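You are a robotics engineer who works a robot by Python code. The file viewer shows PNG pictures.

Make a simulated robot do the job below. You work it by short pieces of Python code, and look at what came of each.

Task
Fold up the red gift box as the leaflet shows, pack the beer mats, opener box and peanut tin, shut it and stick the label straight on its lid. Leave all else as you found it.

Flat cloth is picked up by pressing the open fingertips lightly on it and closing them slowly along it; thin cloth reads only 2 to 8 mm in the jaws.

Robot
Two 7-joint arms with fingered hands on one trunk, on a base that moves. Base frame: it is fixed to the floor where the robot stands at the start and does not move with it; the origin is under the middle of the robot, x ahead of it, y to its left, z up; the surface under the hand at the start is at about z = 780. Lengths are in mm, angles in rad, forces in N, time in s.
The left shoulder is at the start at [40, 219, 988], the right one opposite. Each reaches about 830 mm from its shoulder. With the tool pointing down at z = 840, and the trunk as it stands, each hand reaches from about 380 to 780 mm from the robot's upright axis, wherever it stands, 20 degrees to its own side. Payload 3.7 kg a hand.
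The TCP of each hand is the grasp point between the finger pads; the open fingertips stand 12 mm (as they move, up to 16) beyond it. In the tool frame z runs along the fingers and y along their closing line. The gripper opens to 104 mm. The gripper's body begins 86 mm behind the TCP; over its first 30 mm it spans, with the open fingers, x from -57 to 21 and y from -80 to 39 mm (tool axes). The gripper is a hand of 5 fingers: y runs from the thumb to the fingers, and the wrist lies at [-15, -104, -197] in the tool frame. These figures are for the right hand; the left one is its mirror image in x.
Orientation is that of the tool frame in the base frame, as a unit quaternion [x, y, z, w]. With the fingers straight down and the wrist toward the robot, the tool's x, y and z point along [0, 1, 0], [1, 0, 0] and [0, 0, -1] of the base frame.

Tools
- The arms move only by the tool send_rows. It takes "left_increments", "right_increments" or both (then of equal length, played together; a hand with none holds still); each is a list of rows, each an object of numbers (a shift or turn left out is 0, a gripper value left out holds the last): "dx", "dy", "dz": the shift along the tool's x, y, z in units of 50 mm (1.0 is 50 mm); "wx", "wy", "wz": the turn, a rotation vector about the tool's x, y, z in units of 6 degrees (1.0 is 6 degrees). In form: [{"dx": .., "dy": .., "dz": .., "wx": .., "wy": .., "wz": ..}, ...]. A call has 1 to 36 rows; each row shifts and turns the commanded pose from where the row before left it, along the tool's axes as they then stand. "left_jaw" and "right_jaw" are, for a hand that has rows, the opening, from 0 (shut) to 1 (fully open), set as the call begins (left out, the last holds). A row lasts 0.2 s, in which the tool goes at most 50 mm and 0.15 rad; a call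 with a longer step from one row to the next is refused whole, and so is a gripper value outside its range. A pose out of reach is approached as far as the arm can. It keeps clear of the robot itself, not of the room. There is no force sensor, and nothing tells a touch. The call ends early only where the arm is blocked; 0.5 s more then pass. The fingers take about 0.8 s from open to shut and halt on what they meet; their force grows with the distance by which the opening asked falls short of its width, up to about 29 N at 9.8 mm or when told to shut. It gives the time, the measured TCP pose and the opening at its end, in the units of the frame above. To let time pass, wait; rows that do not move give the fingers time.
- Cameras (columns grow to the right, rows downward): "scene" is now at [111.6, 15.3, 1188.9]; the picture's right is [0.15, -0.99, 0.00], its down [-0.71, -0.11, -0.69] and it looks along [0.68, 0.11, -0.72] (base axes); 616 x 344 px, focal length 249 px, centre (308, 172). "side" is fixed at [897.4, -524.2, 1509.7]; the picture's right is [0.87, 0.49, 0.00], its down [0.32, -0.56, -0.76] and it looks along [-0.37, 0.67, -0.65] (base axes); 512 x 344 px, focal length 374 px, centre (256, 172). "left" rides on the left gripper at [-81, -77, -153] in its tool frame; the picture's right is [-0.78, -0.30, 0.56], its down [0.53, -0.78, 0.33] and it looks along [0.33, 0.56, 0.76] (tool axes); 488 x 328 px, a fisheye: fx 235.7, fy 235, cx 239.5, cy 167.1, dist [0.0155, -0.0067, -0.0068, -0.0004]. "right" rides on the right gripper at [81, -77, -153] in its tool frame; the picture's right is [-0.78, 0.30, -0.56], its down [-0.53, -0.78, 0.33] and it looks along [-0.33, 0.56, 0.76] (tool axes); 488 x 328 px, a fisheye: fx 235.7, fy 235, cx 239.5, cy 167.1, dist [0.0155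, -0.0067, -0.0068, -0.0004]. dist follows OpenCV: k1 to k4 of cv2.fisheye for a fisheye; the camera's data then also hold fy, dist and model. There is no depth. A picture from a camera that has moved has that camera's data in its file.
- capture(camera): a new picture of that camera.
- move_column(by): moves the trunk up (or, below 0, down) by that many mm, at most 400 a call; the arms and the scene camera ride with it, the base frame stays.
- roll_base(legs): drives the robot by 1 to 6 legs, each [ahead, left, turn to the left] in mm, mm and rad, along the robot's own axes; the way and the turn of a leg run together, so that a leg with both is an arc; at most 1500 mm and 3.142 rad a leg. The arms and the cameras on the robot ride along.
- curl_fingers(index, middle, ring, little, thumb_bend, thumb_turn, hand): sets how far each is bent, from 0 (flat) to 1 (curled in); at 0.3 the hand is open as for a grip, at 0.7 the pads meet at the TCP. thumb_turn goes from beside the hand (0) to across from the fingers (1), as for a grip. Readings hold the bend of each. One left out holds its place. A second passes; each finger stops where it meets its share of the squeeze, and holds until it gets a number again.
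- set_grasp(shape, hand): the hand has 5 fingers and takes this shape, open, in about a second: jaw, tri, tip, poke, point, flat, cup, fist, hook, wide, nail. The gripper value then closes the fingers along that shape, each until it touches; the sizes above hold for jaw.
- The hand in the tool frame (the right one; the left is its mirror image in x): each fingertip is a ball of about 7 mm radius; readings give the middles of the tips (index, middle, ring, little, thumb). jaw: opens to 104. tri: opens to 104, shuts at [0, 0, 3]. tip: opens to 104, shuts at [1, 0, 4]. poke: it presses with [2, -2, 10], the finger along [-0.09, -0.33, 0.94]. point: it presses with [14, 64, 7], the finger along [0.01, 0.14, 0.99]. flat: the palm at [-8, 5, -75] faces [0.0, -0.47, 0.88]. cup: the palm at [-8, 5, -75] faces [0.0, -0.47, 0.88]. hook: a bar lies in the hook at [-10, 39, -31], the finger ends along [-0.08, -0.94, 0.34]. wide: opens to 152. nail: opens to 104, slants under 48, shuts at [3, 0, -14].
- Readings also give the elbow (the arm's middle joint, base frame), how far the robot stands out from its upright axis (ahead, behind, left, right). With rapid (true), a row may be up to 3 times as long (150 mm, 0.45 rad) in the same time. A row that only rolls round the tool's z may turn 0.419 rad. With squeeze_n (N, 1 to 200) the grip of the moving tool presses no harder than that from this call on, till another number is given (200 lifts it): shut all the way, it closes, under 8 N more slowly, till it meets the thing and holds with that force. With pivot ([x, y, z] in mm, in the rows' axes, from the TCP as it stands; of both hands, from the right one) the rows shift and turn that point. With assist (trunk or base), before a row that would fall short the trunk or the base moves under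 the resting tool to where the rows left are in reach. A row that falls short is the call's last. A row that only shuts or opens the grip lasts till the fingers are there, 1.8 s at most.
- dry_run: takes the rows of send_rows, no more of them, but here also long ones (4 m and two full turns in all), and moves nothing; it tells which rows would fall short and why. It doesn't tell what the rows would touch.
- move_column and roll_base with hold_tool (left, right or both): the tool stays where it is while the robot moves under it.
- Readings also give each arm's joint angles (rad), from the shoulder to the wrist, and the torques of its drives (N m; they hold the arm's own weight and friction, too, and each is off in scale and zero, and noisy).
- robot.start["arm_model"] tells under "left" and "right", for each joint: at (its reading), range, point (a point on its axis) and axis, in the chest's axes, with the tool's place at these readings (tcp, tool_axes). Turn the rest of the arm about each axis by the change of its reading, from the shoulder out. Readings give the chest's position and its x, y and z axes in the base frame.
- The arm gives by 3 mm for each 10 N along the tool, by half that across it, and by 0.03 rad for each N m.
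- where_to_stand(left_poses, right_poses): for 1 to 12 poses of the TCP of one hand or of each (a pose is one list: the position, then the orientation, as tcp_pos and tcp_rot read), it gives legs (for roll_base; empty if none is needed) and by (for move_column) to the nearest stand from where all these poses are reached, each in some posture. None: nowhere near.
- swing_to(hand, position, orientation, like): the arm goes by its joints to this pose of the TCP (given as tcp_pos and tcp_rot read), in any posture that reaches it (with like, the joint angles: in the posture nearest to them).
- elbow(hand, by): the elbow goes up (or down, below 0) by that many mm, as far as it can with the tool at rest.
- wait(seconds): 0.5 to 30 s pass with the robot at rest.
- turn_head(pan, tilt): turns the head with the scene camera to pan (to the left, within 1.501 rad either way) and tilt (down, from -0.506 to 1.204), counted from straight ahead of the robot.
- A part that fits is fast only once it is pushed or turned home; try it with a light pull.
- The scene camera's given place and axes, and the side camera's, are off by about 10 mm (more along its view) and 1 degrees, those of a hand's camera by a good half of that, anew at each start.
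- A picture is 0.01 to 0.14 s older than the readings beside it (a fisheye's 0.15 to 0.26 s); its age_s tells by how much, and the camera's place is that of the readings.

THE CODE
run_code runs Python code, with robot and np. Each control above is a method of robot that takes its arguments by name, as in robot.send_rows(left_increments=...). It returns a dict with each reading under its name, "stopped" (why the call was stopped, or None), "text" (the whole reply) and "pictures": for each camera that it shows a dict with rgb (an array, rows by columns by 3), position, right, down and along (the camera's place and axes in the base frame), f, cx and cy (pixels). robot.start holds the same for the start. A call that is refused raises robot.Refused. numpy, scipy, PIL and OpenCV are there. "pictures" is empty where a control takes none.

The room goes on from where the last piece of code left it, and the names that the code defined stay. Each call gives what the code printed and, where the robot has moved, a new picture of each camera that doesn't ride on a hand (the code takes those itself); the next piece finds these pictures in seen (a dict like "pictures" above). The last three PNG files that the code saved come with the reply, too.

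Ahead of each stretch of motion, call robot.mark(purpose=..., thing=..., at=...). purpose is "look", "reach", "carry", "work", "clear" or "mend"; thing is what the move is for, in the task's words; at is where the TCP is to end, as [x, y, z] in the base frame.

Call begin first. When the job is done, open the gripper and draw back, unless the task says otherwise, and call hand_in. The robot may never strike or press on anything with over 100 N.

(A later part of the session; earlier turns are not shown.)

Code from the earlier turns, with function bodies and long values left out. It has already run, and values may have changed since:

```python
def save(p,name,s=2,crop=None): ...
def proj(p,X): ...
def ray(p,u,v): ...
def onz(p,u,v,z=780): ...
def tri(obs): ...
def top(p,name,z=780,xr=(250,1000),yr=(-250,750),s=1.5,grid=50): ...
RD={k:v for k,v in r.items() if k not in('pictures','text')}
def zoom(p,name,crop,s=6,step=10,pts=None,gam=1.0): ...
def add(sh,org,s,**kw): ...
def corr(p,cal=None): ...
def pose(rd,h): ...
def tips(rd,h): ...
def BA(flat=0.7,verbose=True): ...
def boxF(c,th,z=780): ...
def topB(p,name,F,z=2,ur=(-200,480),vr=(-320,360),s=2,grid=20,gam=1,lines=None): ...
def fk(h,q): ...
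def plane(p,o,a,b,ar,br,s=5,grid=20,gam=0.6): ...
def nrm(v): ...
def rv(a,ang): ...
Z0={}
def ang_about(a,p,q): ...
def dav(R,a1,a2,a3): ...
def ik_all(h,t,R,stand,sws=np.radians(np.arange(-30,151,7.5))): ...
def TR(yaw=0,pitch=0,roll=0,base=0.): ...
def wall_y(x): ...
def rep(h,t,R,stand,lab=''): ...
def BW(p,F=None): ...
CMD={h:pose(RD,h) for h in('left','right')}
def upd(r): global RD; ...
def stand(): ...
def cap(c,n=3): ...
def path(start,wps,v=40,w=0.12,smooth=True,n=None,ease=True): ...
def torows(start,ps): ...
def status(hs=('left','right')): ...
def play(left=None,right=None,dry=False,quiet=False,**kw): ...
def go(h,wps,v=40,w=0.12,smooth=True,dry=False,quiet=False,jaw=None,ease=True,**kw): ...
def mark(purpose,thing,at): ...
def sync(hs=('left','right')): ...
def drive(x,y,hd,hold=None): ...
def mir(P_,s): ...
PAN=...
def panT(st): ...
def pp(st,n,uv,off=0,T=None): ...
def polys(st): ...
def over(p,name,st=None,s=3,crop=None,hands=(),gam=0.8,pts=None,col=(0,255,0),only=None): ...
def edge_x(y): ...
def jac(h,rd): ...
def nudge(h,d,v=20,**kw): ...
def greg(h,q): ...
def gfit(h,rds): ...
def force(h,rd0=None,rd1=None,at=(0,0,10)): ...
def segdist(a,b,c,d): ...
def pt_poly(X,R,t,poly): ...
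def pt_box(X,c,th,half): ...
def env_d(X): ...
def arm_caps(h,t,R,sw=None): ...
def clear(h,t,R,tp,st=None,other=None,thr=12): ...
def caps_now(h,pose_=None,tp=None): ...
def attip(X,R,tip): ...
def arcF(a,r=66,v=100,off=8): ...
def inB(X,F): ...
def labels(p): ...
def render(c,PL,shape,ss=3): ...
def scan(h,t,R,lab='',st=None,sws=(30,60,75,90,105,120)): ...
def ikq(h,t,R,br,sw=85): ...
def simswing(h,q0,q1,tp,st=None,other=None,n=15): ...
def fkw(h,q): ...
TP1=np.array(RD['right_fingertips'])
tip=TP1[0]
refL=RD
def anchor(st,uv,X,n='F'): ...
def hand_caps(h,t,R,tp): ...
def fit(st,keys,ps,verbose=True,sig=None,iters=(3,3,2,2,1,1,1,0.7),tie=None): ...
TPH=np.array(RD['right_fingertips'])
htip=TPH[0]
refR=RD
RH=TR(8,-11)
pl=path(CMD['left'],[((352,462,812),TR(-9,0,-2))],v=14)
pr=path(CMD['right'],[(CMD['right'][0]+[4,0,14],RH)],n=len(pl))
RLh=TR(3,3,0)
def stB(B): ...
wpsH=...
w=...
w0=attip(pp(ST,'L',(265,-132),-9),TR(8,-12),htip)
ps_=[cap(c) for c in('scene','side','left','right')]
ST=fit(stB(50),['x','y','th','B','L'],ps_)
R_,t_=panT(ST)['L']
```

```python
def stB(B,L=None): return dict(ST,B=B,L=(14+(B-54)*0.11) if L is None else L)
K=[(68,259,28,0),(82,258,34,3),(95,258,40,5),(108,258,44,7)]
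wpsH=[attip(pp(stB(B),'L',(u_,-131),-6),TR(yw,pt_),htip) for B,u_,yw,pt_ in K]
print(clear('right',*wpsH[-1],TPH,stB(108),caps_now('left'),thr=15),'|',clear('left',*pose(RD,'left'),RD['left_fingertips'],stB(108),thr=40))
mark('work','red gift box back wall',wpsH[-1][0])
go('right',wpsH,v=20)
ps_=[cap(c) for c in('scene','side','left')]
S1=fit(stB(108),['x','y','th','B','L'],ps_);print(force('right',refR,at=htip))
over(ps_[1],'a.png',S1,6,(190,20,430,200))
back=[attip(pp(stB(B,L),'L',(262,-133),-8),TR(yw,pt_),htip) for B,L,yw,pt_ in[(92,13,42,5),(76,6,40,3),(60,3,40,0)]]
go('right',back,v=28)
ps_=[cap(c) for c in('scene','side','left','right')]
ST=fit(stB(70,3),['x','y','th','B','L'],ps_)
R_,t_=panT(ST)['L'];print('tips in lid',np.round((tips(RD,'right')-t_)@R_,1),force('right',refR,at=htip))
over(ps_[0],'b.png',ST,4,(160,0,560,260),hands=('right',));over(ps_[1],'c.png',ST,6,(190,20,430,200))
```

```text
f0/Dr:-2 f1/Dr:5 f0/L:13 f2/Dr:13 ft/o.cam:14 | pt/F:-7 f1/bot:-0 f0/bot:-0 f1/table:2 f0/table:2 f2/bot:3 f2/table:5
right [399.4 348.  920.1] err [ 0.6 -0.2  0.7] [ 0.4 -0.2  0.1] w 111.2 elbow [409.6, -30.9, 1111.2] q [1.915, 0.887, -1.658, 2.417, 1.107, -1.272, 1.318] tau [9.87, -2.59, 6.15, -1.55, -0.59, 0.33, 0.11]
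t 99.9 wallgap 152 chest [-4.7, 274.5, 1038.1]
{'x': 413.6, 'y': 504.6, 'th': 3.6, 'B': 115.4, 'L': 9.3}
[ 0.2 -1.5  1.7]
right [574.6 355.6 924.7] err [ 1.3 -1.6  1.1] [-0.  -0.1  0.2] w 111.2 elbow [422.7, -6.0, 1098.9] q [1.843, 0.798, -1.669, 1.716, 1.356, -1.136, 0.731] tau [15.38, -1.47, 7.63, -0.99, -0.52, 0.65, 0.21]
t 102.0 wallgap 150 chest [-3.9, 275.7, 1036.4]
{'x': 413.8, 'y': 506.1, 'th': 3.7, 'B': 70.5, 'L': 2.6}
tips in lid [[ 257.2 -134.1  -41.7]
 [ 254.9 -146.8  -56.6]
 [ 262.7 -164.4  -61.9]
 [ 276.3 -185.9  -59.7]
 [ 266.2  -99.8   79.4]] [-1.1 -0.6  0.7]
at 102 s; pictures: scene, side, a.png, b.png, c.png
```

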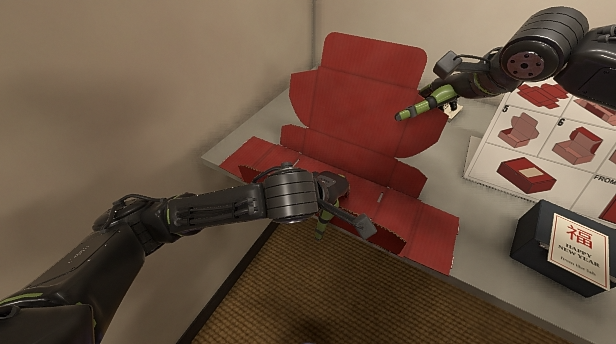

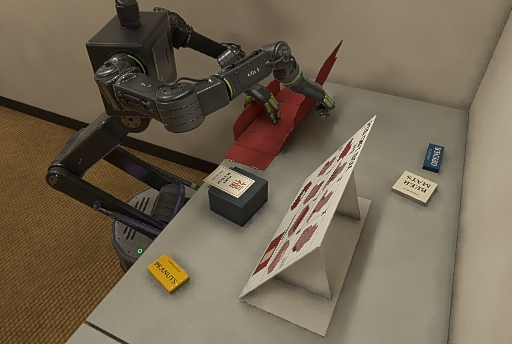

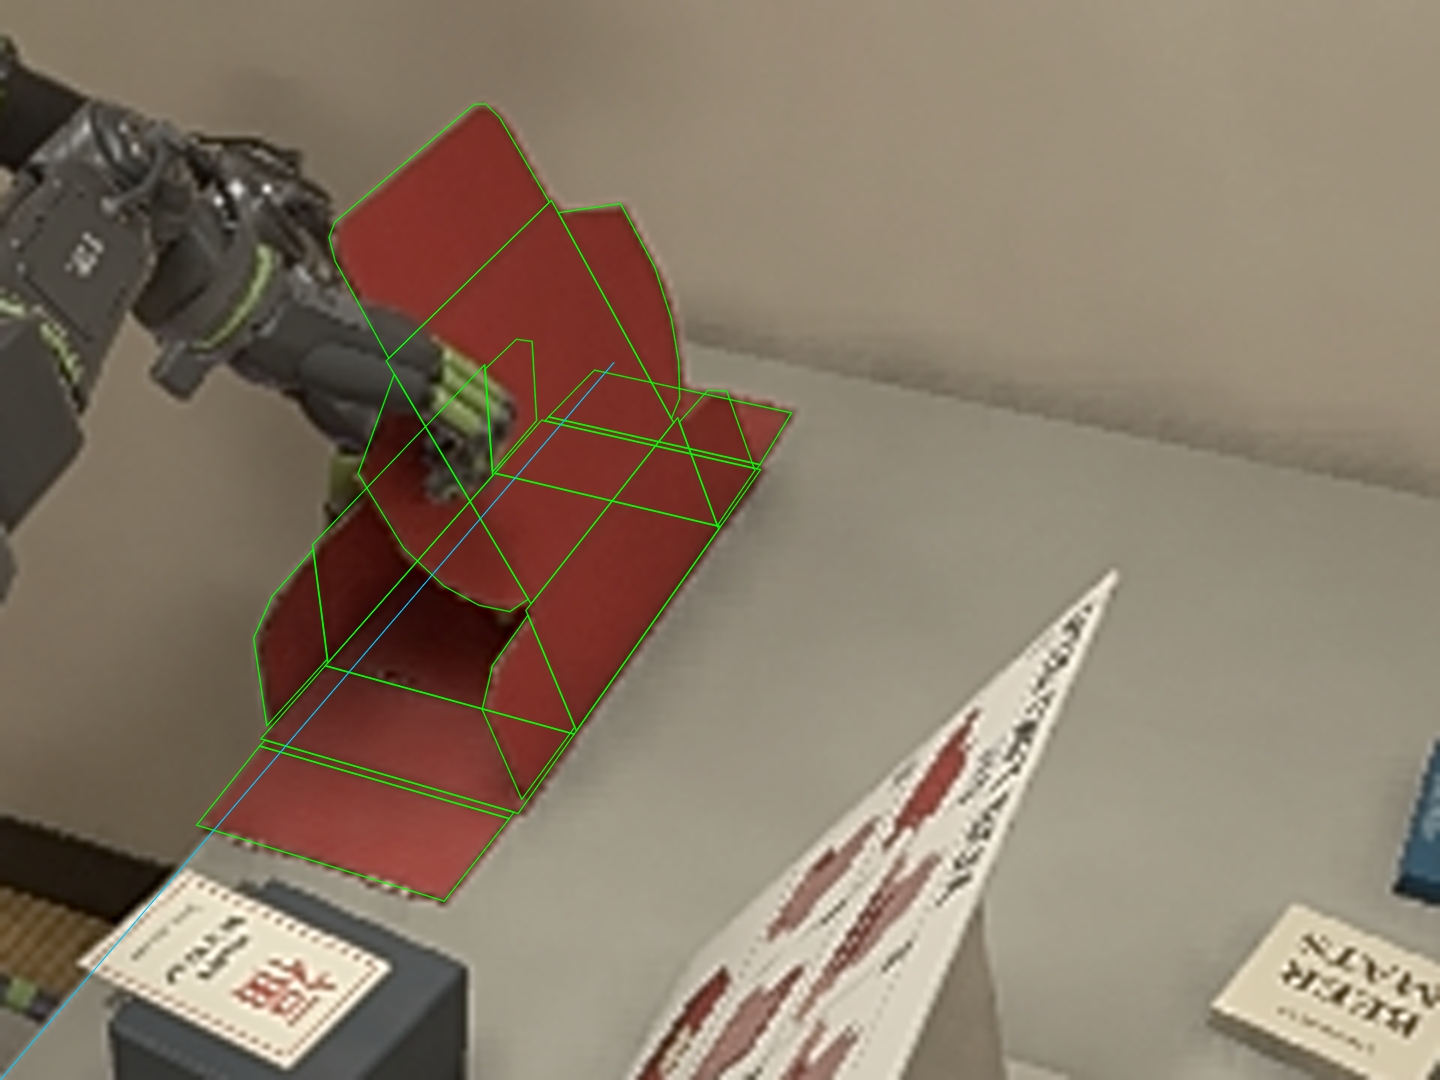

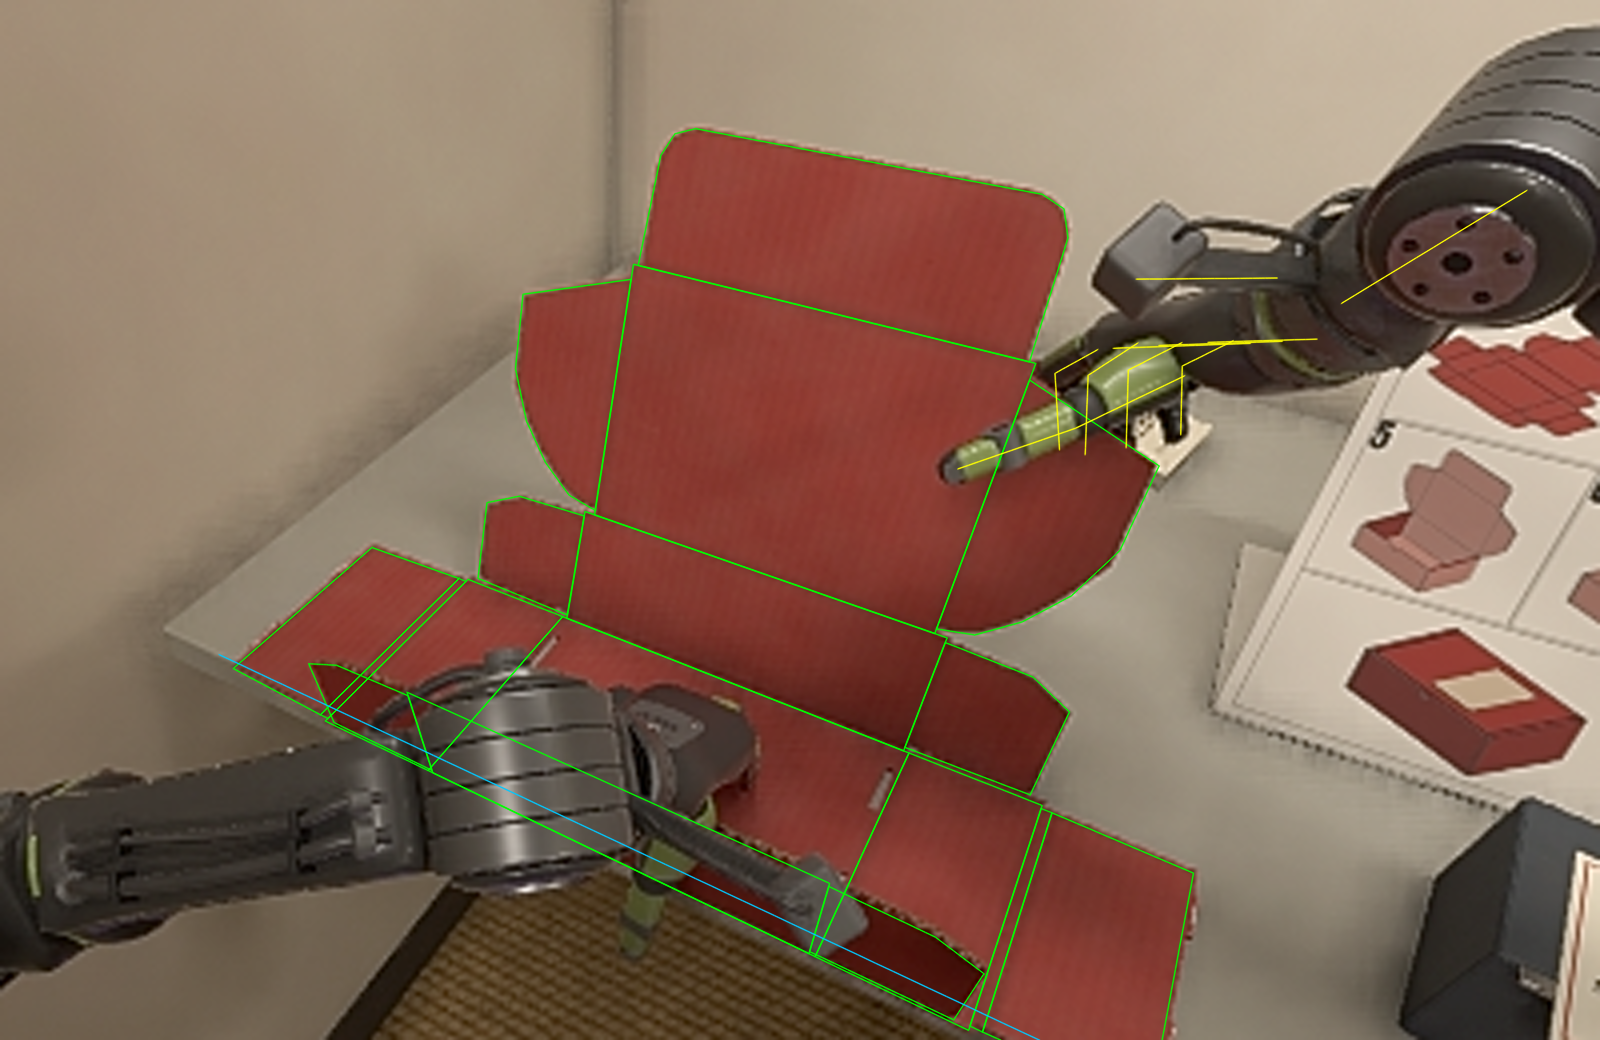

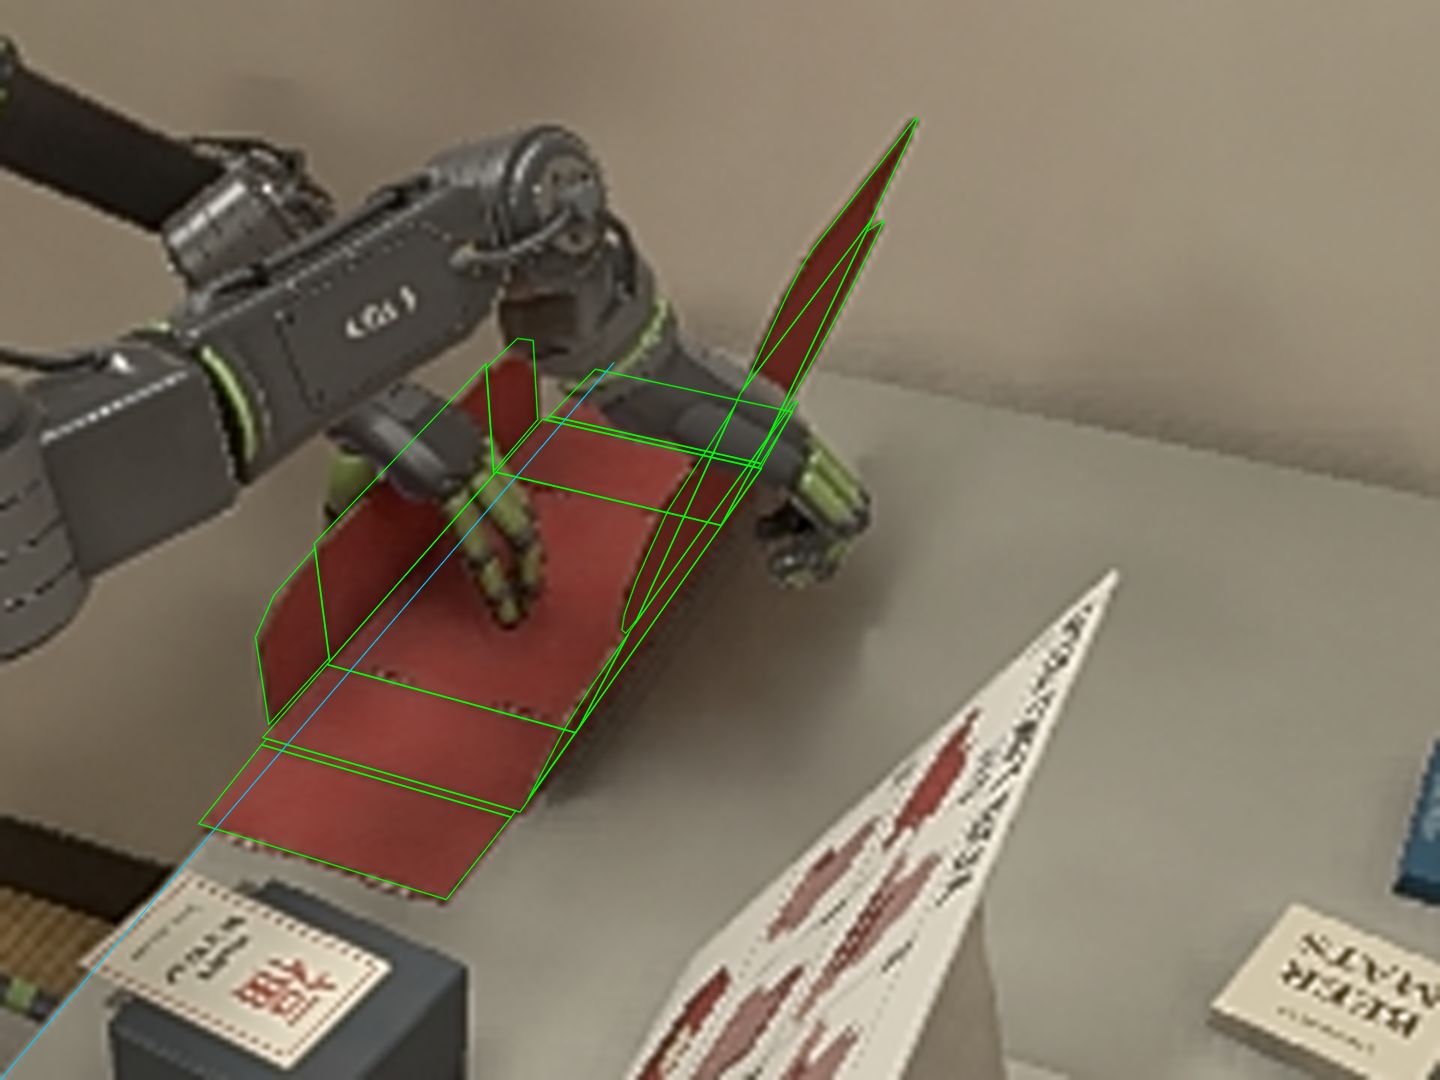

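```python
print(ST)
print(PAN)
status()
pS=cap('scene',3); pD=cap('side',3)
zoom(pS,'s.png',None,2) if False else None
```

```text
{'x': np.float64(413.7660200288625), 'y': np.float64(506.1231578648755), 'th': np.float64(3.661815296566823), 'z': 781.5, 'F': np.float64(84.3374813861085), 'roll': 0, 'pitch': 0, 'Ol': 0, 'Or': 0, 'L': np.float64(2.5839718820431146), 'B': np.float64(70.51650412366921), 'Dr': 0, 'eBr': 0}
{'bot': (None, None, None, [(-76.5, -120.3), (76.5, -120.3), (76.5, 120.3), (-76.5, 120.3)]), 'F': ('bot', (-76.5, 0), (-1, 0), [(-76.5, -117), (-153, -117), (-153, 117), (-76.5, 117)]), 'B': ('bot', (76.5, 0), (1, 0), [(76.5, -117), (153, -117), (153, 117), (76.5, 117)]), 'L': ('B', (153, 0), (1, 0), [(153, -110), (303, -110), (303, 110), (153, 110)]), 'T': ('L', (303, 0), (1, 0), [(303, -107), (358, -104), (369, -98), (373, -87), (373, 87), (369, 98), (358, 104), (303, 107)]), 'eFl': ('F', (0, 117), (0, 1), [(-79, 117), (-80, 190), (-136, 190), (-148, 166), (-150, 117)]), 'eBl': ('B', (0, 117), (0, 1), [(79, 117), (80, 190), (136, 190), (148, 166), (150, 117)]), 'Dl': ('L', (0, 110), (0, 1), [(156, 110), (160, 130), (176, 150), (198, 167), (228, 179), (272, 179), (295, 110)]), 'Ol': ('bot', (0, 120.3), (0, 1), [(-76.5, 120.3), (-76.5, 198), (76.5, 198), (76.5, 120.3)]), 'Sl': ('Ol', (0, 198), (0, 1), [(-74, 198), (-74, 204), (74, 204), (74, 198)]), 'Il': ('Sl', (0, 204), (0, 1), [(-74, 204), (-71, 279), (71, 279), (74, 204)]), 'eFr': ('F', (0, -117), (0, -1), [(-79, -117), (-80, -190), (-136, -190), (-148, -166), (-150, -117)]), 'eBr': ('B', (0, -117), (0, -1), [(79, -117), (80, -190), (136, -190), (148, -166), (150, -117)]), 'Dr': ('L', (0, -110), (0, -1), [(156, -110), (160, -130), (176, -150), (198, -167), (228, -179), (272, -179), (295, -110)]), 'Or':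 ('bot', (0, -120.3), (0, -1), [(-76.5, -120.3), (-76.5, -198), (76.5, -198), (76.5, -120.3)]), 'Sr': ('Or', (0, -198), (0, -1), [(-74, -198), (-74, -204), (74, -204), (74, -198)]), 'Ir': ('Sr', (0, -204), (0, -1), [(-74, -204), (-71, -279), (71, -279), (74, -204)])}
left [360.4 462.6 788.1] err [1.4 0.6 9.1] [ 0.1 -2.5  0.1] w 97.3 elbow [99.0, 706.6, 864.6] q [0.913, 0.469, -1.136, 2.234, 0.476, -1.62, 1.0] tau [5.63, 1.54, 0.1, -1.29, 1.04, -0.49, -0.08]
right [574.6 355.6 924.7] err [ 1.3 -1.6  1.1] [-0.  -0.1  0.2] w 111.2 elbow [422.7, -6.0, 1098.9] q [1.843, 0.798, -1.669, 1.716, 1.356, -1.136, 0.731] tau [15.38, -1.47, 7.63, -0.99, -0.52, 0.65, 0.21]
t 102.0 wallgap 150 chest [-3.9, 275.7, 1036.4]
at 102 s; pictures: none, as the robot has not moved
```

```python
pR=cap('right',3);pL=cap('left',3)
zoom(pS,'s.png',None,2) if False else None
from PIL import Image
def up(p,name,s=2):
    im=Image.fromarray(np.clip(p['rgb'],0,255).astype(np.uint8));im.resize((im.width*s,im.height*s),Image.LANCZOS).save(name)
up(pS,'s.png');up(pD,'d.png',3);up(pR,'r.png')
```

```text
at 102 s; pictures: s.png, d.png, r.png
```

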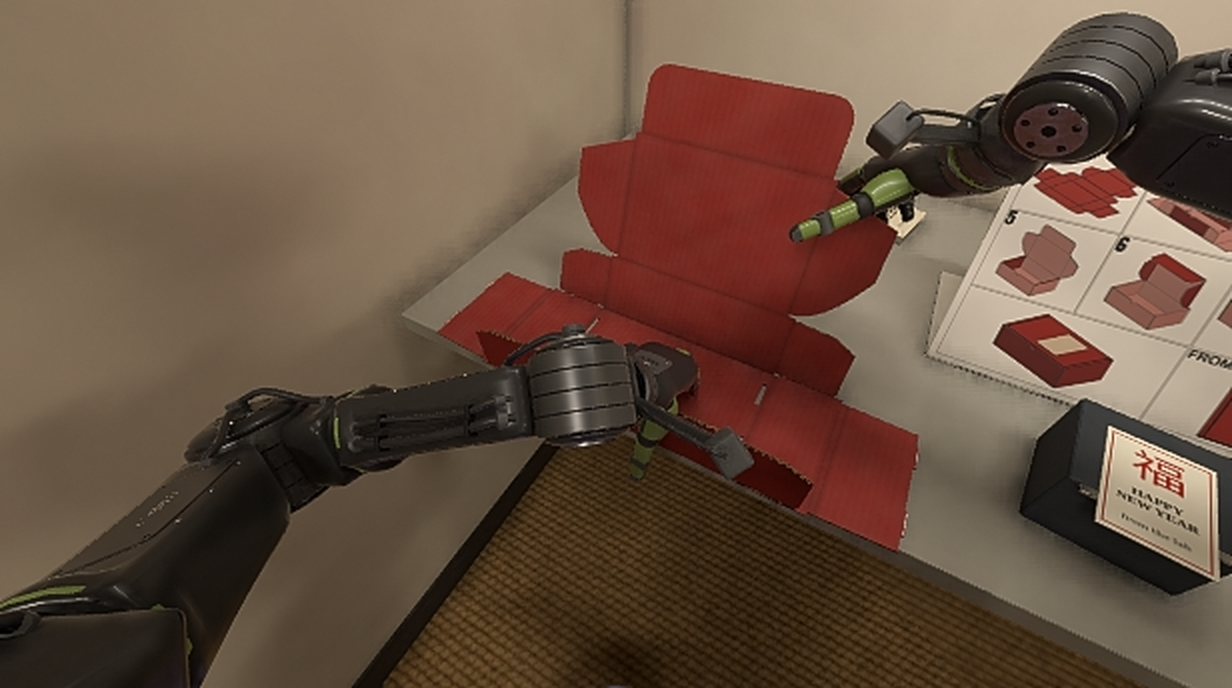

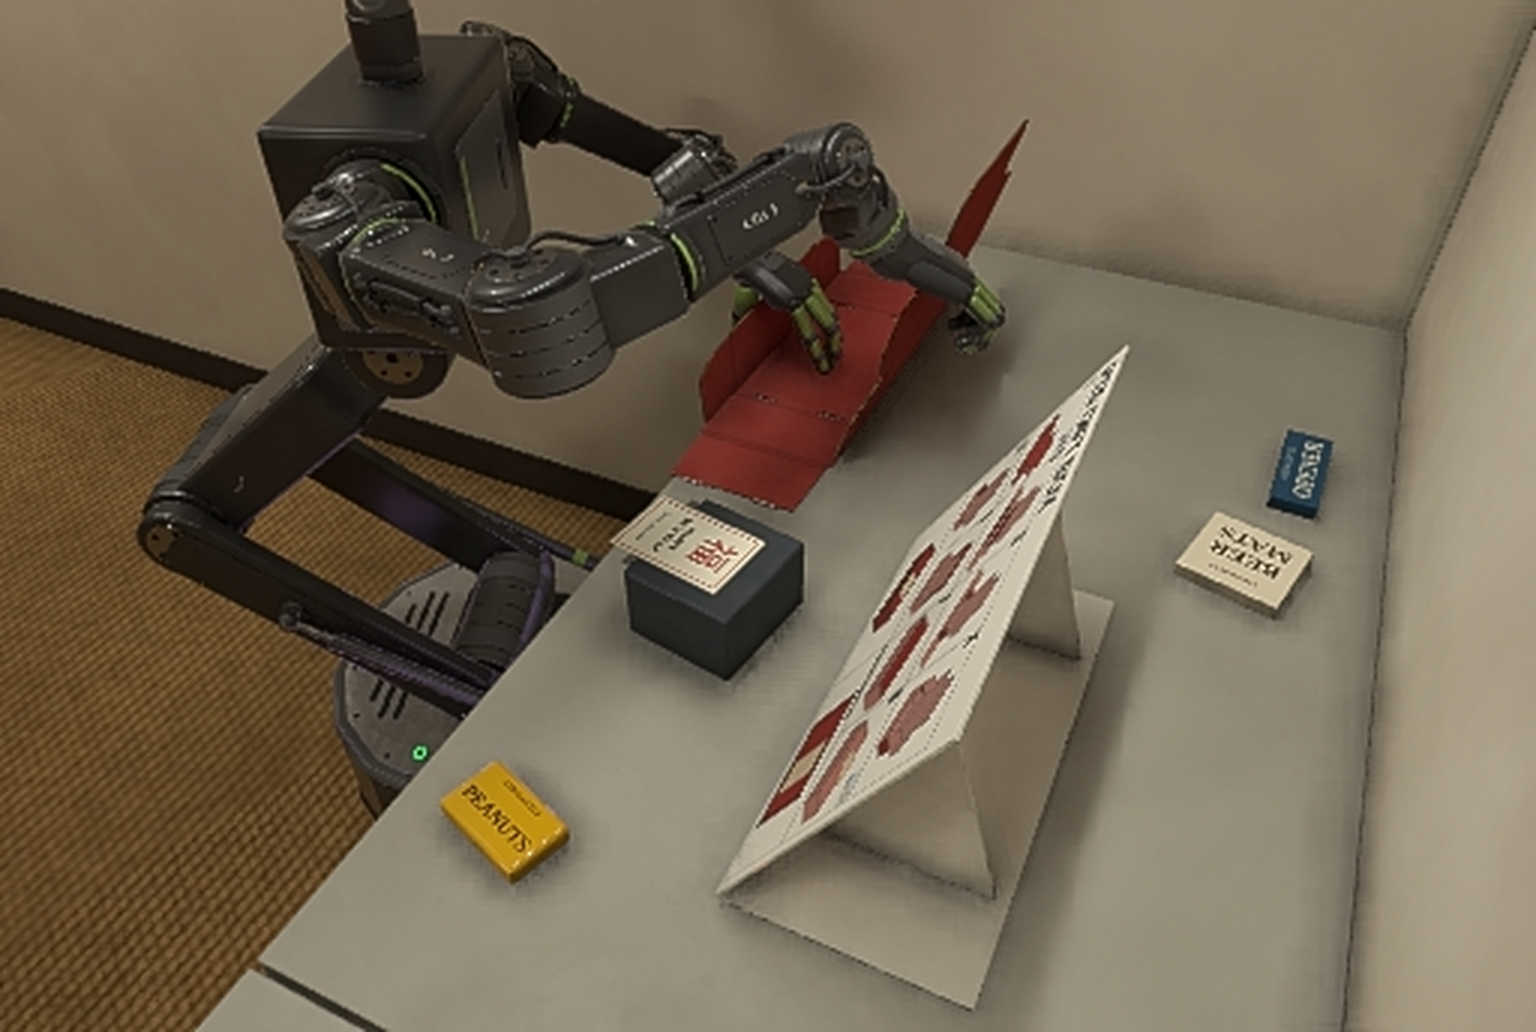

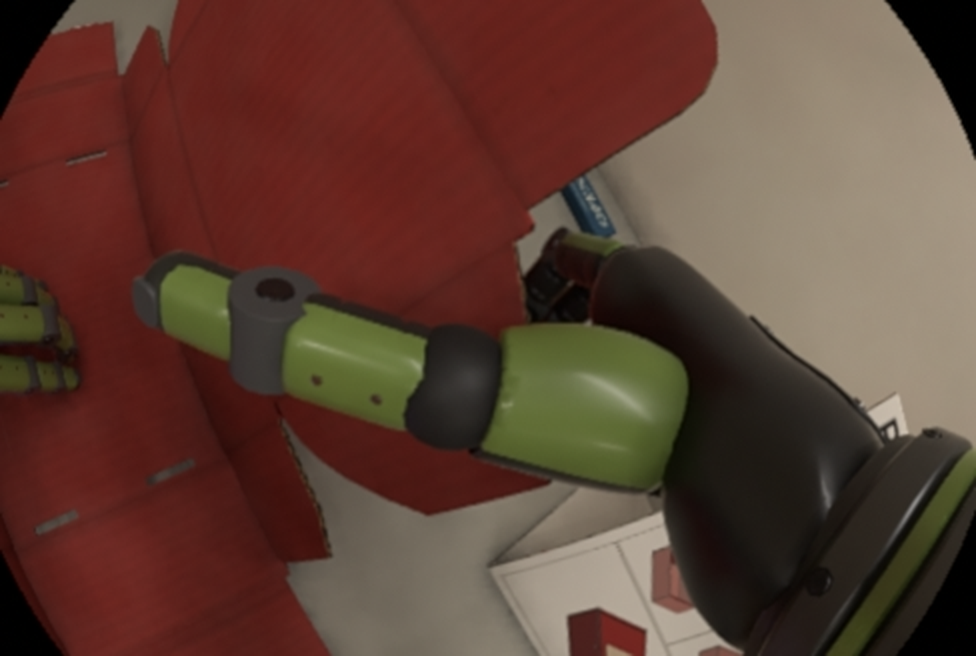

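```python
print(TP1,tip,TPH,RD['right_fingertips'])
print(Z0['right']['S'],Z0['right']['wt'])
def BX(u,v,z,st=None):
    R,t=panT(st or ST)['bot'];return t+R@np.array([u,v,z],float)
def toB(X,st=None):
    R,t=panT(st or ST)['bot'];return np.round((np.array(X)-t)@R,1)
print(toB(CMD['right'][0]),toB(tips(RD,'right')),toB(tips(RD,'left')))
```

```text
[[ 12.3  96.5 -24.8]
 [ -8.9 -14.1 -39.3]
 [-23.3 -17.  -43.8]
 [-34.5 -15.2 -49.2]
 [ 17.1  36.3 -33.5]] [ 12.3  96.5 -24.8] [[  7.6  32.2 -17.6]
 [ -9.8  36.2  -9.9]
 [-27.4  31.  -14.9]
 [-45.7  21.8 -29.3]
 [103.4 -37.7 -60.5]] [[8.5, 32.9, -16.5], [-9.8, 36.2, -9.9], [-28.3, 31.6, -15.8], [-46.7, 20.3, -29.4], [103.4, -37.7, -60.5]]
[  38.47547794 -220.20002987    0.42715804] [ -14.94176611 -104.42748502 -197.21370426]
[ 149.7 -158.8  142.1] [[ 172.2 -134.1  159.7]
 [ 185.8 -146.8  153.1]
 [ 193.1 -164.4  159.1]
 [ 195.  -185.9  172.7]
 [  58.9  -99.8  203.5]] [[ 8.00e-01 -4.72e+01  9.10e+00]
 [ 3.30e+00 -2.93e+01  9.10e+00]
 [ 3.80e+00 -1.26e+01  1.24e+01]
 [-1.30e+00  2.00e+00  3.00e+01]
 [-1.15e+02 -3.95e+01 -1.00e-01]]
at 102 s; pictures: none, as the robot has not moved
```

```python
def TB(yaw,pitch=0,roll=0,st=None): return TR(yaw+(st or ST)['th'],pitch,roll)
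print(np.round(TB(90,0,20),2))
oth=caps_now('left',pose(RD,'left'))
W1=(BX(160,-240,112),TB(88,3,20))
Wm=(BX(160,-200,135),TB(55,0,8))
ps=path(CMD['right'],[Wm,W1],v=35,w=0.13)
for t,R in ps: print(toB(t),'|',clear('right',t,R,RD['right_fingertips'],ST,oth,thr=20))
rep('right',*W1,stand())
for a in np.linspace(0,1,5):
    tp=np.array(RD['right_fingertips'])*(1-a)+TP1*a
    print('shape',a,clear('right',*W1,tp,ST,oth,thr=25))
def rodB(B,r=68,v=-98,gap=0):
    st=dict(ST,B=B);X=pp(st,'B',(76.5+r,v),-(8.3+gap))
    return attip(X,TB(90,5,np.interp(B,[70,100,130],[20,0,-0])),tip),st
for B in(70,80,90,100,110,120,127):
    P_,st=rodB(B);print(B,toB(P_[0]),clear('right',*P_,TP1,st,oth,thr=20));rep('right',*P_,stand())
```

```text
[[-0.94 -0.06 -0.34]
 [-0.06  1.   -0.02]
 [ 0.34  0.   -0.94]]
[ 152.1 -166.8  141.3] | palm/Dr:17
[ 156.6 -181.8  139.1] | 
[ 159.5 -194.9  136.4] | 
[ 160.2 -205.5  133.3] | 
[ 160.3 -215.1  129.5] | 
[ 160.4 -223.9  125.2] | 
[ 160.3 -231.5  120.3] | 
[ 160.1 -237.6  114.9] | 
[ 160. -240.  112.] | 
           r wristloc [ 565. -387.   32.] d=553  sw 22..120 best 82 m=0.52 q=[ 1.6  0.8 -1.4  1.   2.2 -1.5 -0.8] 
shape 0.0 
shape 0.25 
shape 0.5 
shape 0.75 
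shape 1.0 
70 [ 107.8 -192.    25.7] ft/eBr:-10 p0/Dr:-1 palm/Dr:-0 f0/B:0 f0/L:0 f0/Dr:0 f0/eBr:5
           r wristloc [ 535. -328.  -58.] d=511  sw 15..120 best 82 m=0.71 q=[ 1.3  0.8 -1.4  1.3  2.1 -1.2 -0.7] 
80 [ 100.8 -192.    30.5] ft/eBr:-9 f0/B:-0 p0/Dr:0 f0/L:1 f0/Dr:1 palm/Dr:2 f0/eBr:5
           r wristloc [ 509. -318.  -46.] d=483  sw 7..120 best 82 m=0.81 q=[ 1.3  0.9 -1.4  1.5  2.1 -1.1 -0.7] 
90 [  93.2 -192.    33.7] ft/eBr:-9 f0/B:0 f0/L:1 f0/Dr:2 p0/Dr:2 palm/Dr:5 f0/eBr:6
           r wristloc [ 483. -307.  -37.] d=454  sw 7..120 best 82 m=0.91 q=[ 1.3  0.9 -1.3  1.6  1.9 -1.1 -0.6] 
100 [  85.2 -192.    35.3] ft/eBr:-9 f0/B:0 f0/L:1 f0/Dr:2 p0/Dr:4 f0/eBr:6 palm/Dr:7
           r wristloc [ 455. -296.  -32.] d=425  sw 7..128 best 68 m=0.77 q=[ 1.   0.9 -0.9  1.7  1.6 -1.2 -0.5] 
110 [  73.3 -192.    33.6] ft/eBr:-7 f0/B:-0 f0/L:3 f0/Dr:4 f0/eBr:7 p0/Dr:9 palm/Dr:15
           r wristloc [ 444. -292.  -34.] d=413  sw 7..128 best 60 m=0.72 q=[ 0.9  0.9 -0.7  1.8  1.5 -1.3 -0.5] 
120 [  62.  -192.    29.9] ft/eBr:-6 f0/B:-0 f0/L:3 f0/Dr:6 f0/eBr:8 p0/Dr:14 pt/eBr:17
           r wristloc [ 433. -288.  -38.] d=402  sw 7..128 best 60 m=0.68 q=[ 0.8  0.9 -0.7  1.8  1.5 -1.3 -0.5] 
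127 [  54.5 -192.    26.2] ft/eBr:-5 f0/B:0 f0/L:4 f0/Dr:7 f0/eBr:9 p0/Dr:16 p1/eBr:17
           r wristloc [ 426. -285.  -41.] d=395  sw 7..128 best 60 m=0.65 q=[ 0.8  0.9 -0.7  1.9  1.5 -1.3 -0.5]
at 102 s; pictures: none, as the robot has not moved
```

```python
def rodB(B,r=68,v=-98,gap=0):
    st=dict(ST,B=B);X=pp(st,'B',(76.5+r,v),-(8.3+gap))
    return attip(X,TB(np.interp(B,[70,100,130],[104,102,98]),5,np.interp(B,[70,100,130],[18,0,0])),tip),st
for B in(70,90,110,127):
    P_,st=rodB(B);print(B,toB(P_[0]),clear('right',*P_,TP1,st,oth,thr=20));rep('right',*P_,stand())
W1=(BX(152,-235,50),TB(97,5,17));Wm=(BX(162,-205,120),TB(58,1,7))
ps=path(CMD['right'],[Wm,W1],v=35,w=0.13)
ok=True
for t,R in ps: print(toB(t),'|',clear('right',t,R,RD['right_fingertips'],ST,oth,thr=15))
for a in np.linspace(0,1,5):
    tp=np.array(RD['right_fingertips'])*(1-a)+TP1*a
    print('shape',a,clear('right',*W1,tp,ST,oth,thr=25))
play(right=ps,dry=True)
```

```text
70 [ 131.7 -188.8   25.8] f0/B:0 f0/L:1 f0/Dr:2 p0/Dr:4 f0/eBr:7 ft/eBr:8 p0/L:9
           r wristloc [ 586. -321.  -56.] d=559  sw 22..120 best 90 m=0.54 q=[ 1.5  0.6 -1.6  1.   2.3 -1.4 -1.1] 
90 [ 114.  -187.8   33.8] f0/B:0 f0/L:2 f0/Dr:4 ft/eBr:6 f0/eBr:7 p0/Dr:8 p0/L:14
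           r wristloc [ 529. -310.  -36.] d=500  sw 15..120 best 82 m=0.78 q=[ 1.4  0.8 -1.4  1.4  2.1 -1.2 -1. ] 
110 [  90.5 -188.1   33.6] f0/B:-0 ft/eBr:2 f0/L:3 f0/Dr:6 f0/eBr:9 p0/Dr:14 p0/L:19
           r wristloc [ 484. -298.  -34.] d=453  sw 15..120 best 82 m=0.90 q=[ 1.3  0.9 -1.3  1.6  2.  -1.1 -0.8] 
127 [  68.1 -189.2   26.2] ft/eBr:-1 f0/B:0 f0/L:4 f0/Dr:8 f0/eBr:10 pt/eBr:20 p0/Dr:20
           r wristloc [ 458. -291.  -41.] d=427  sw 15..128 best 75 m=0.79 q=[ 1.1  0.9 -1.1  1.7  1.8 -1.1 -0.7] 
[ 152.6 -167.4  139.6] | 
[ 157.8 -183.6  133.5] | 
[ 161.3 -197.2  126.3] | 
[ 161.9 -206.8  118.1] | 
[ 161.3 -214.6  108.6] | 
[ 160.4 -221.8   97.8] | 
[ 159.1 -228.    85.7] | 
[ 157.  -232.4   72.3] | 
[ 154.  -234.8   57.7] | 
[ 152. -235.   50.] | 
shape 0.0 
shape 0.25 
shape 0.5 
shape 0.75 p0/Dr:24
shape 1.0 f0/Dr:23 p0/Dr:24
every row is in reach
right fingertips at the last pose, as now bent (base frame): [[573.0, 311.0, 853.0], [587.0, 318.0, 842.0], [607.0, 315.0, 842.0], [630.0, 308.0, 849.0], [508.0, 223.0, 916.0]]
at 102 s; pictures: scene, side
```

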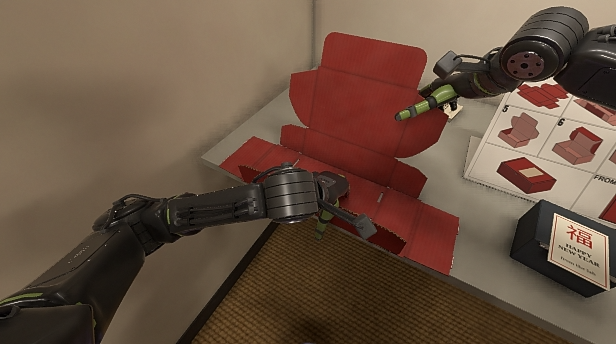

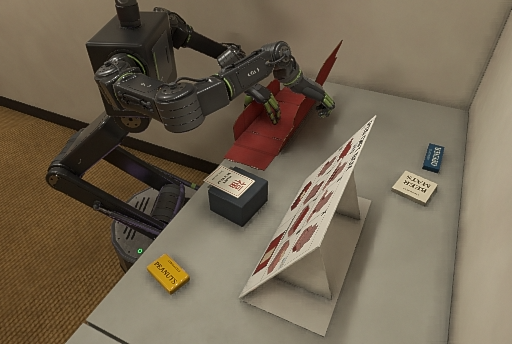

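```python
mark('reach','red gift box back wall',W1[0])
r=play(right=ps)
r=upd(robot.curl_fingers(index=0,middle=0.9,ring=0.9,little=0.9,thumb_turn=0.9,thumb_bend=1.0,hand='right'))
print(RD['right_fingertips'],RD['time'])
pR=cap('right',2);over(pR,'r.png',ST,2,hands=('right',))
```

```text
right [581.3 280.6 832.3] err [ 0.8 -0.7  0.8] [ 0.4 -0.1 -0.1] w 111.2 elbow [431.8, 9.2, 1009.0] q [1.443, 0.773, -1.431, 1.012, 2.244, -1.442, -1.028] tau [16.74, 0.94, 6.74, 0.96, 0.95, 0.16, 0.16]
t 104.8 wallgap 150 chest [-4.3, 275.0, 1038.1]
[[9.7, 58.5, -11.4], [-10.2, 3.2, -25.7], [-26.6, 0.0, -31.1], [-43.4, -2.9, -37.5], [37.1, 37.5, -41.6]] 106.1
at 106 s; pictures: scene, side, r.png
```

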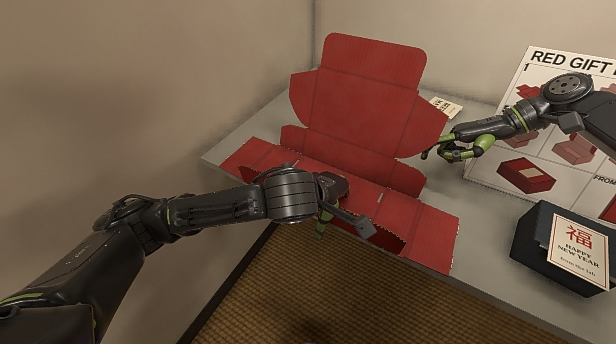

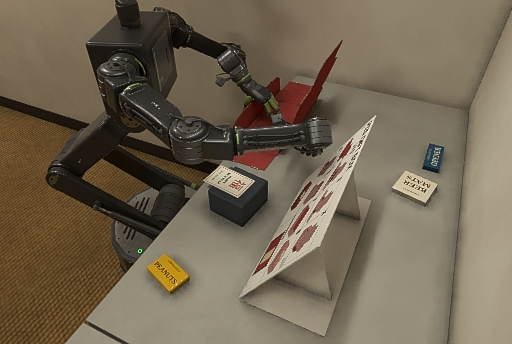

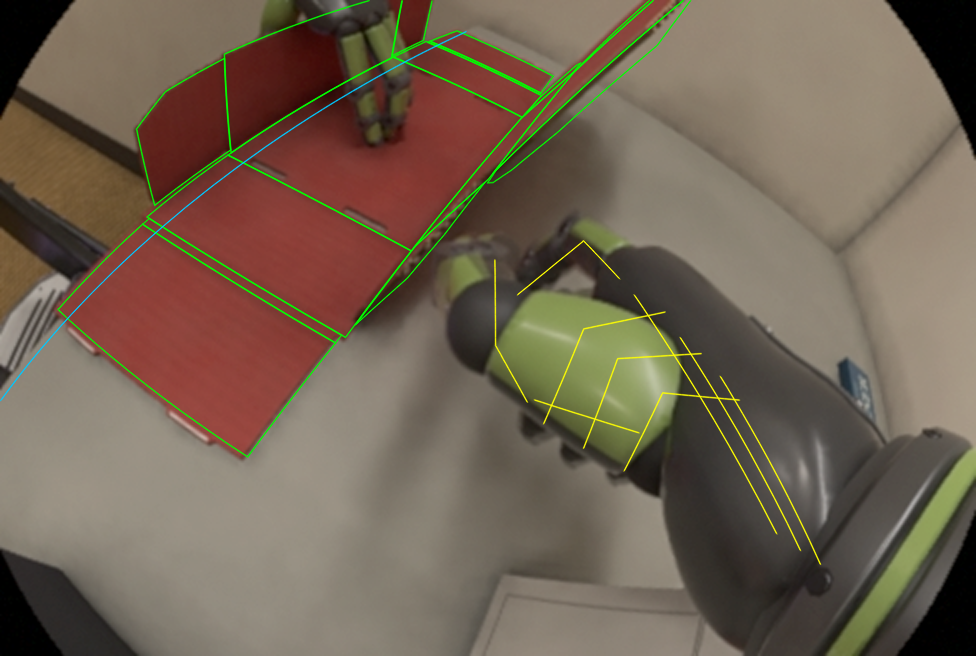

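```python
def rodB(B,r=68,v=-98,gap=0):
    st=dict(ST,B=B);X=pp(st,'B',(76.5+r,v),-(8.3+gap))
    return attip(X,TB(np.interp(B,[70,100,130],[104,103,103]),5,np.interp(B,[70,100,130],[18,0,0])),tip),st
P0_=rodB(70.5,gap=5)[0]
r=go('right',[P0_],v=12,w=0.03)
print(RD['right_fingertips'],RD['time']);print(toB(tips(RD,'right')))
```

```text
right [562.2 326.5 806.9] err [0.6 0.1 1. ] [ 0.2 -0.3 -0.2] w 47.0 elbow [436.7, 45.7, 997.8] q [1.401, 0.637, -1.424, 0.948, 2.218, -1.459, -1.08] tau [17.25, 0.89, 6.63, 1.26, 1.06, 0.04, 0.13]
t 110.1 wallgap 150 chest [-4.5, 275.1, 1038.1]
[[12.3, 97.1, -24.9], [-9.6, -14.1, -38.6], [-23.7, -17.2, -43.7], [-39.8, -17.1, -50.2], [14.8, 36.2, -33.8]] 110.1
[[ 112.5  -97.4   61.1]
 [ 160.5 -200.9   58. ]
 [ 175.8 -200.8   58.4]
 [ 192.7 -197.2   59.8]
 [ 125.8 -157.4   65. ]]
at 110 s; pictures: scene, side
```

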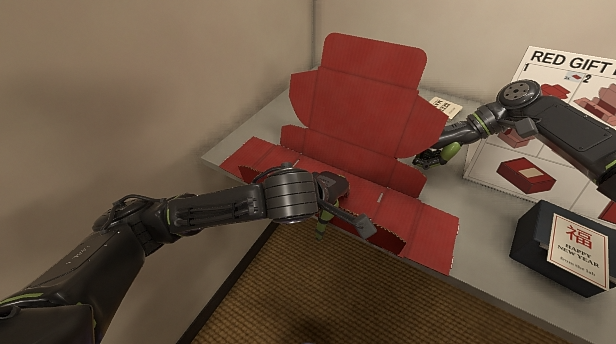

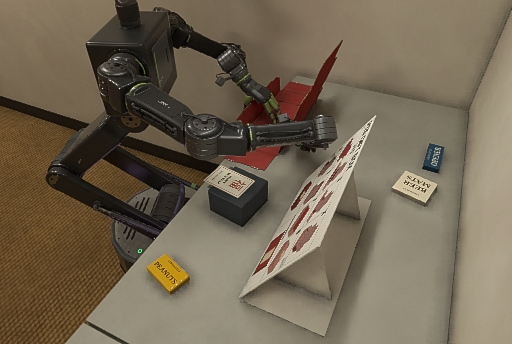

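```python
TP1=np.array(RD['right_fingertips']);tip=TP1[0].copy()
print('left vs lid',clear('left',*pose(RD,'left'),RD['left_fingertips'],dict(ST,B=130,L=3),None,thr=30))
wps=[rodB(B)[0] for B in(72,82,92,102,112,123)]
mark('work','red gift box back wall',wps[-1][0])
r=go('right',wps,v=12,w=0.06)
pS=cap('scene',3);pD=cap('side',3);pR=cap('right',2)
st=fit(dict(ST,B=121,L=2,F=90),['x','y','th','B','L'],[pS,pD])
over(pS,'s.png',st,3,(150,60,520,330));over(pD,'d.png',st,4,(180,30,380,200));over(pR,'r.png',st,2)
print(toB(tips(RD,'right'))[0],RD['right_fingertips'][0])
```

```text
left vs lid pt/F:-8 f1/bot:1 f0/bot:1 f1/table:3 f0/table:3 f2/bot:4 f2/table:6
right [507.6 322.6 810.5] err [ 2.3 -1.6  0.7] [ 0.3  0.4 -0.4] w 48.0 elbow [411.2, -42.3, 1008.8] q [1.436, 0.946, -1.501, 1.628, 2.053, -1.023, -0.906] tau [13.12, -1.41, 7.25, 1.96, 1.1, -0.1, 0.04]
t 112.6 wallgap 154 chest [-4.6, 274.8, 1033.7]
{'x': 415.2, 'y': 504.9, 'th': 3.4, 'B': 121.4, 'L': 0.4}
[ 48.8 -98.9  64.8] [12.9, 98.2, -26.7]
at 114 s; pictures: scene, side, s.png, d.png, r.png
```

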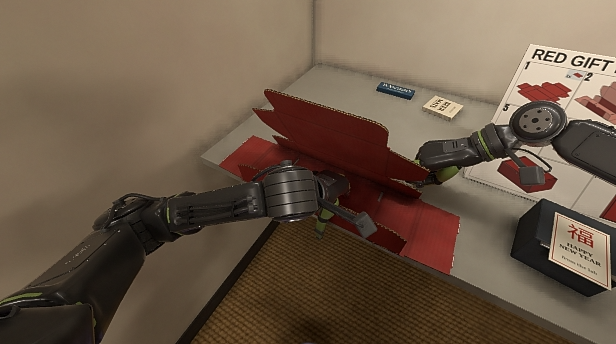

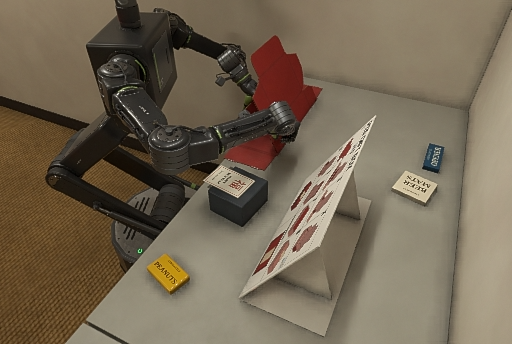

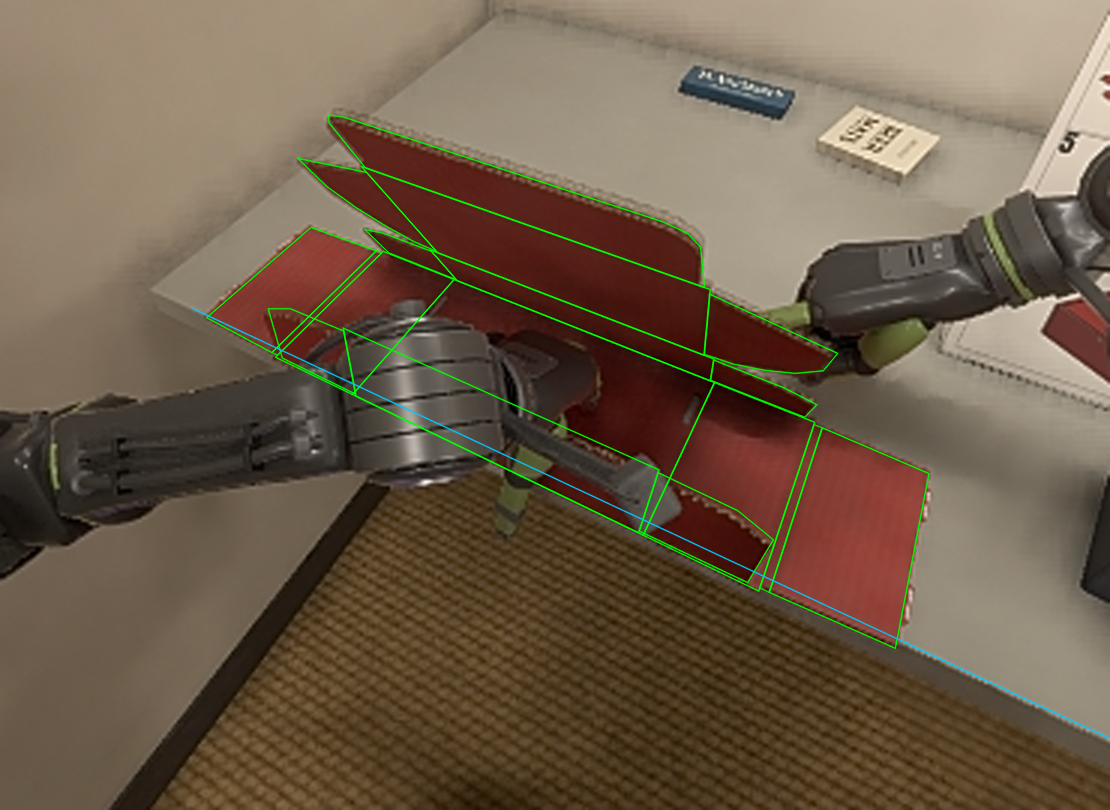

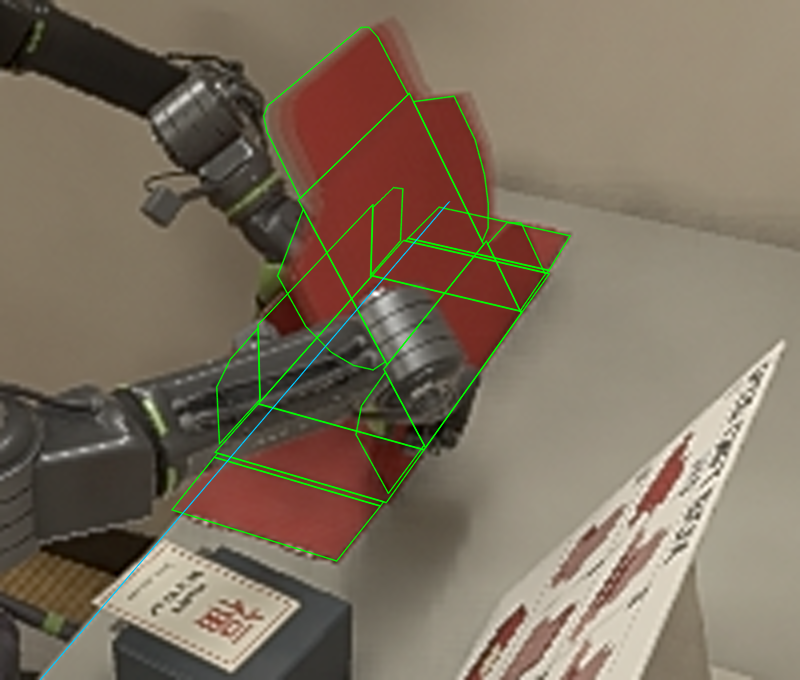

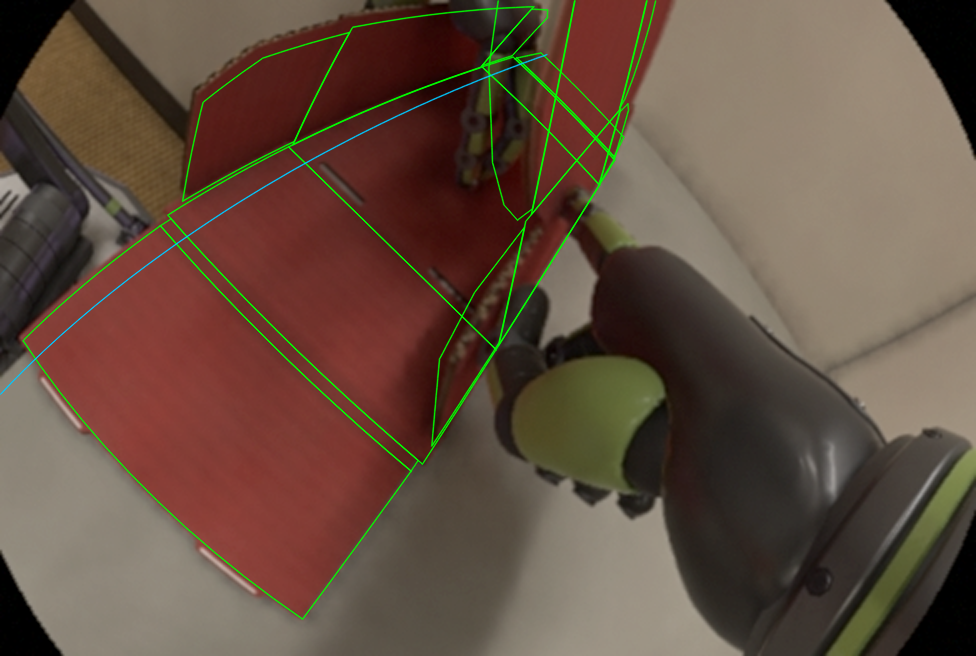

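```python
pS=cap('scene',3);pD=cap('side',3);pR=cap('right',2)
st=fit(dict(ST,B=119,L=2,F=90),['x','y','th','B','L'],[pS,pD])
over(pS,'s.png',st,3,(150,60,520,330));over(pD,'d.png',st,4,(180,30,380,200));over(pR,'r.png',st,2)
```

```text
{'x': 415.1, 'y': 504.3, 'th': 3.5, 'B': 116.9, 'L': -0.1}
at 117 s; pictures: s.png, d.png, r.png
```

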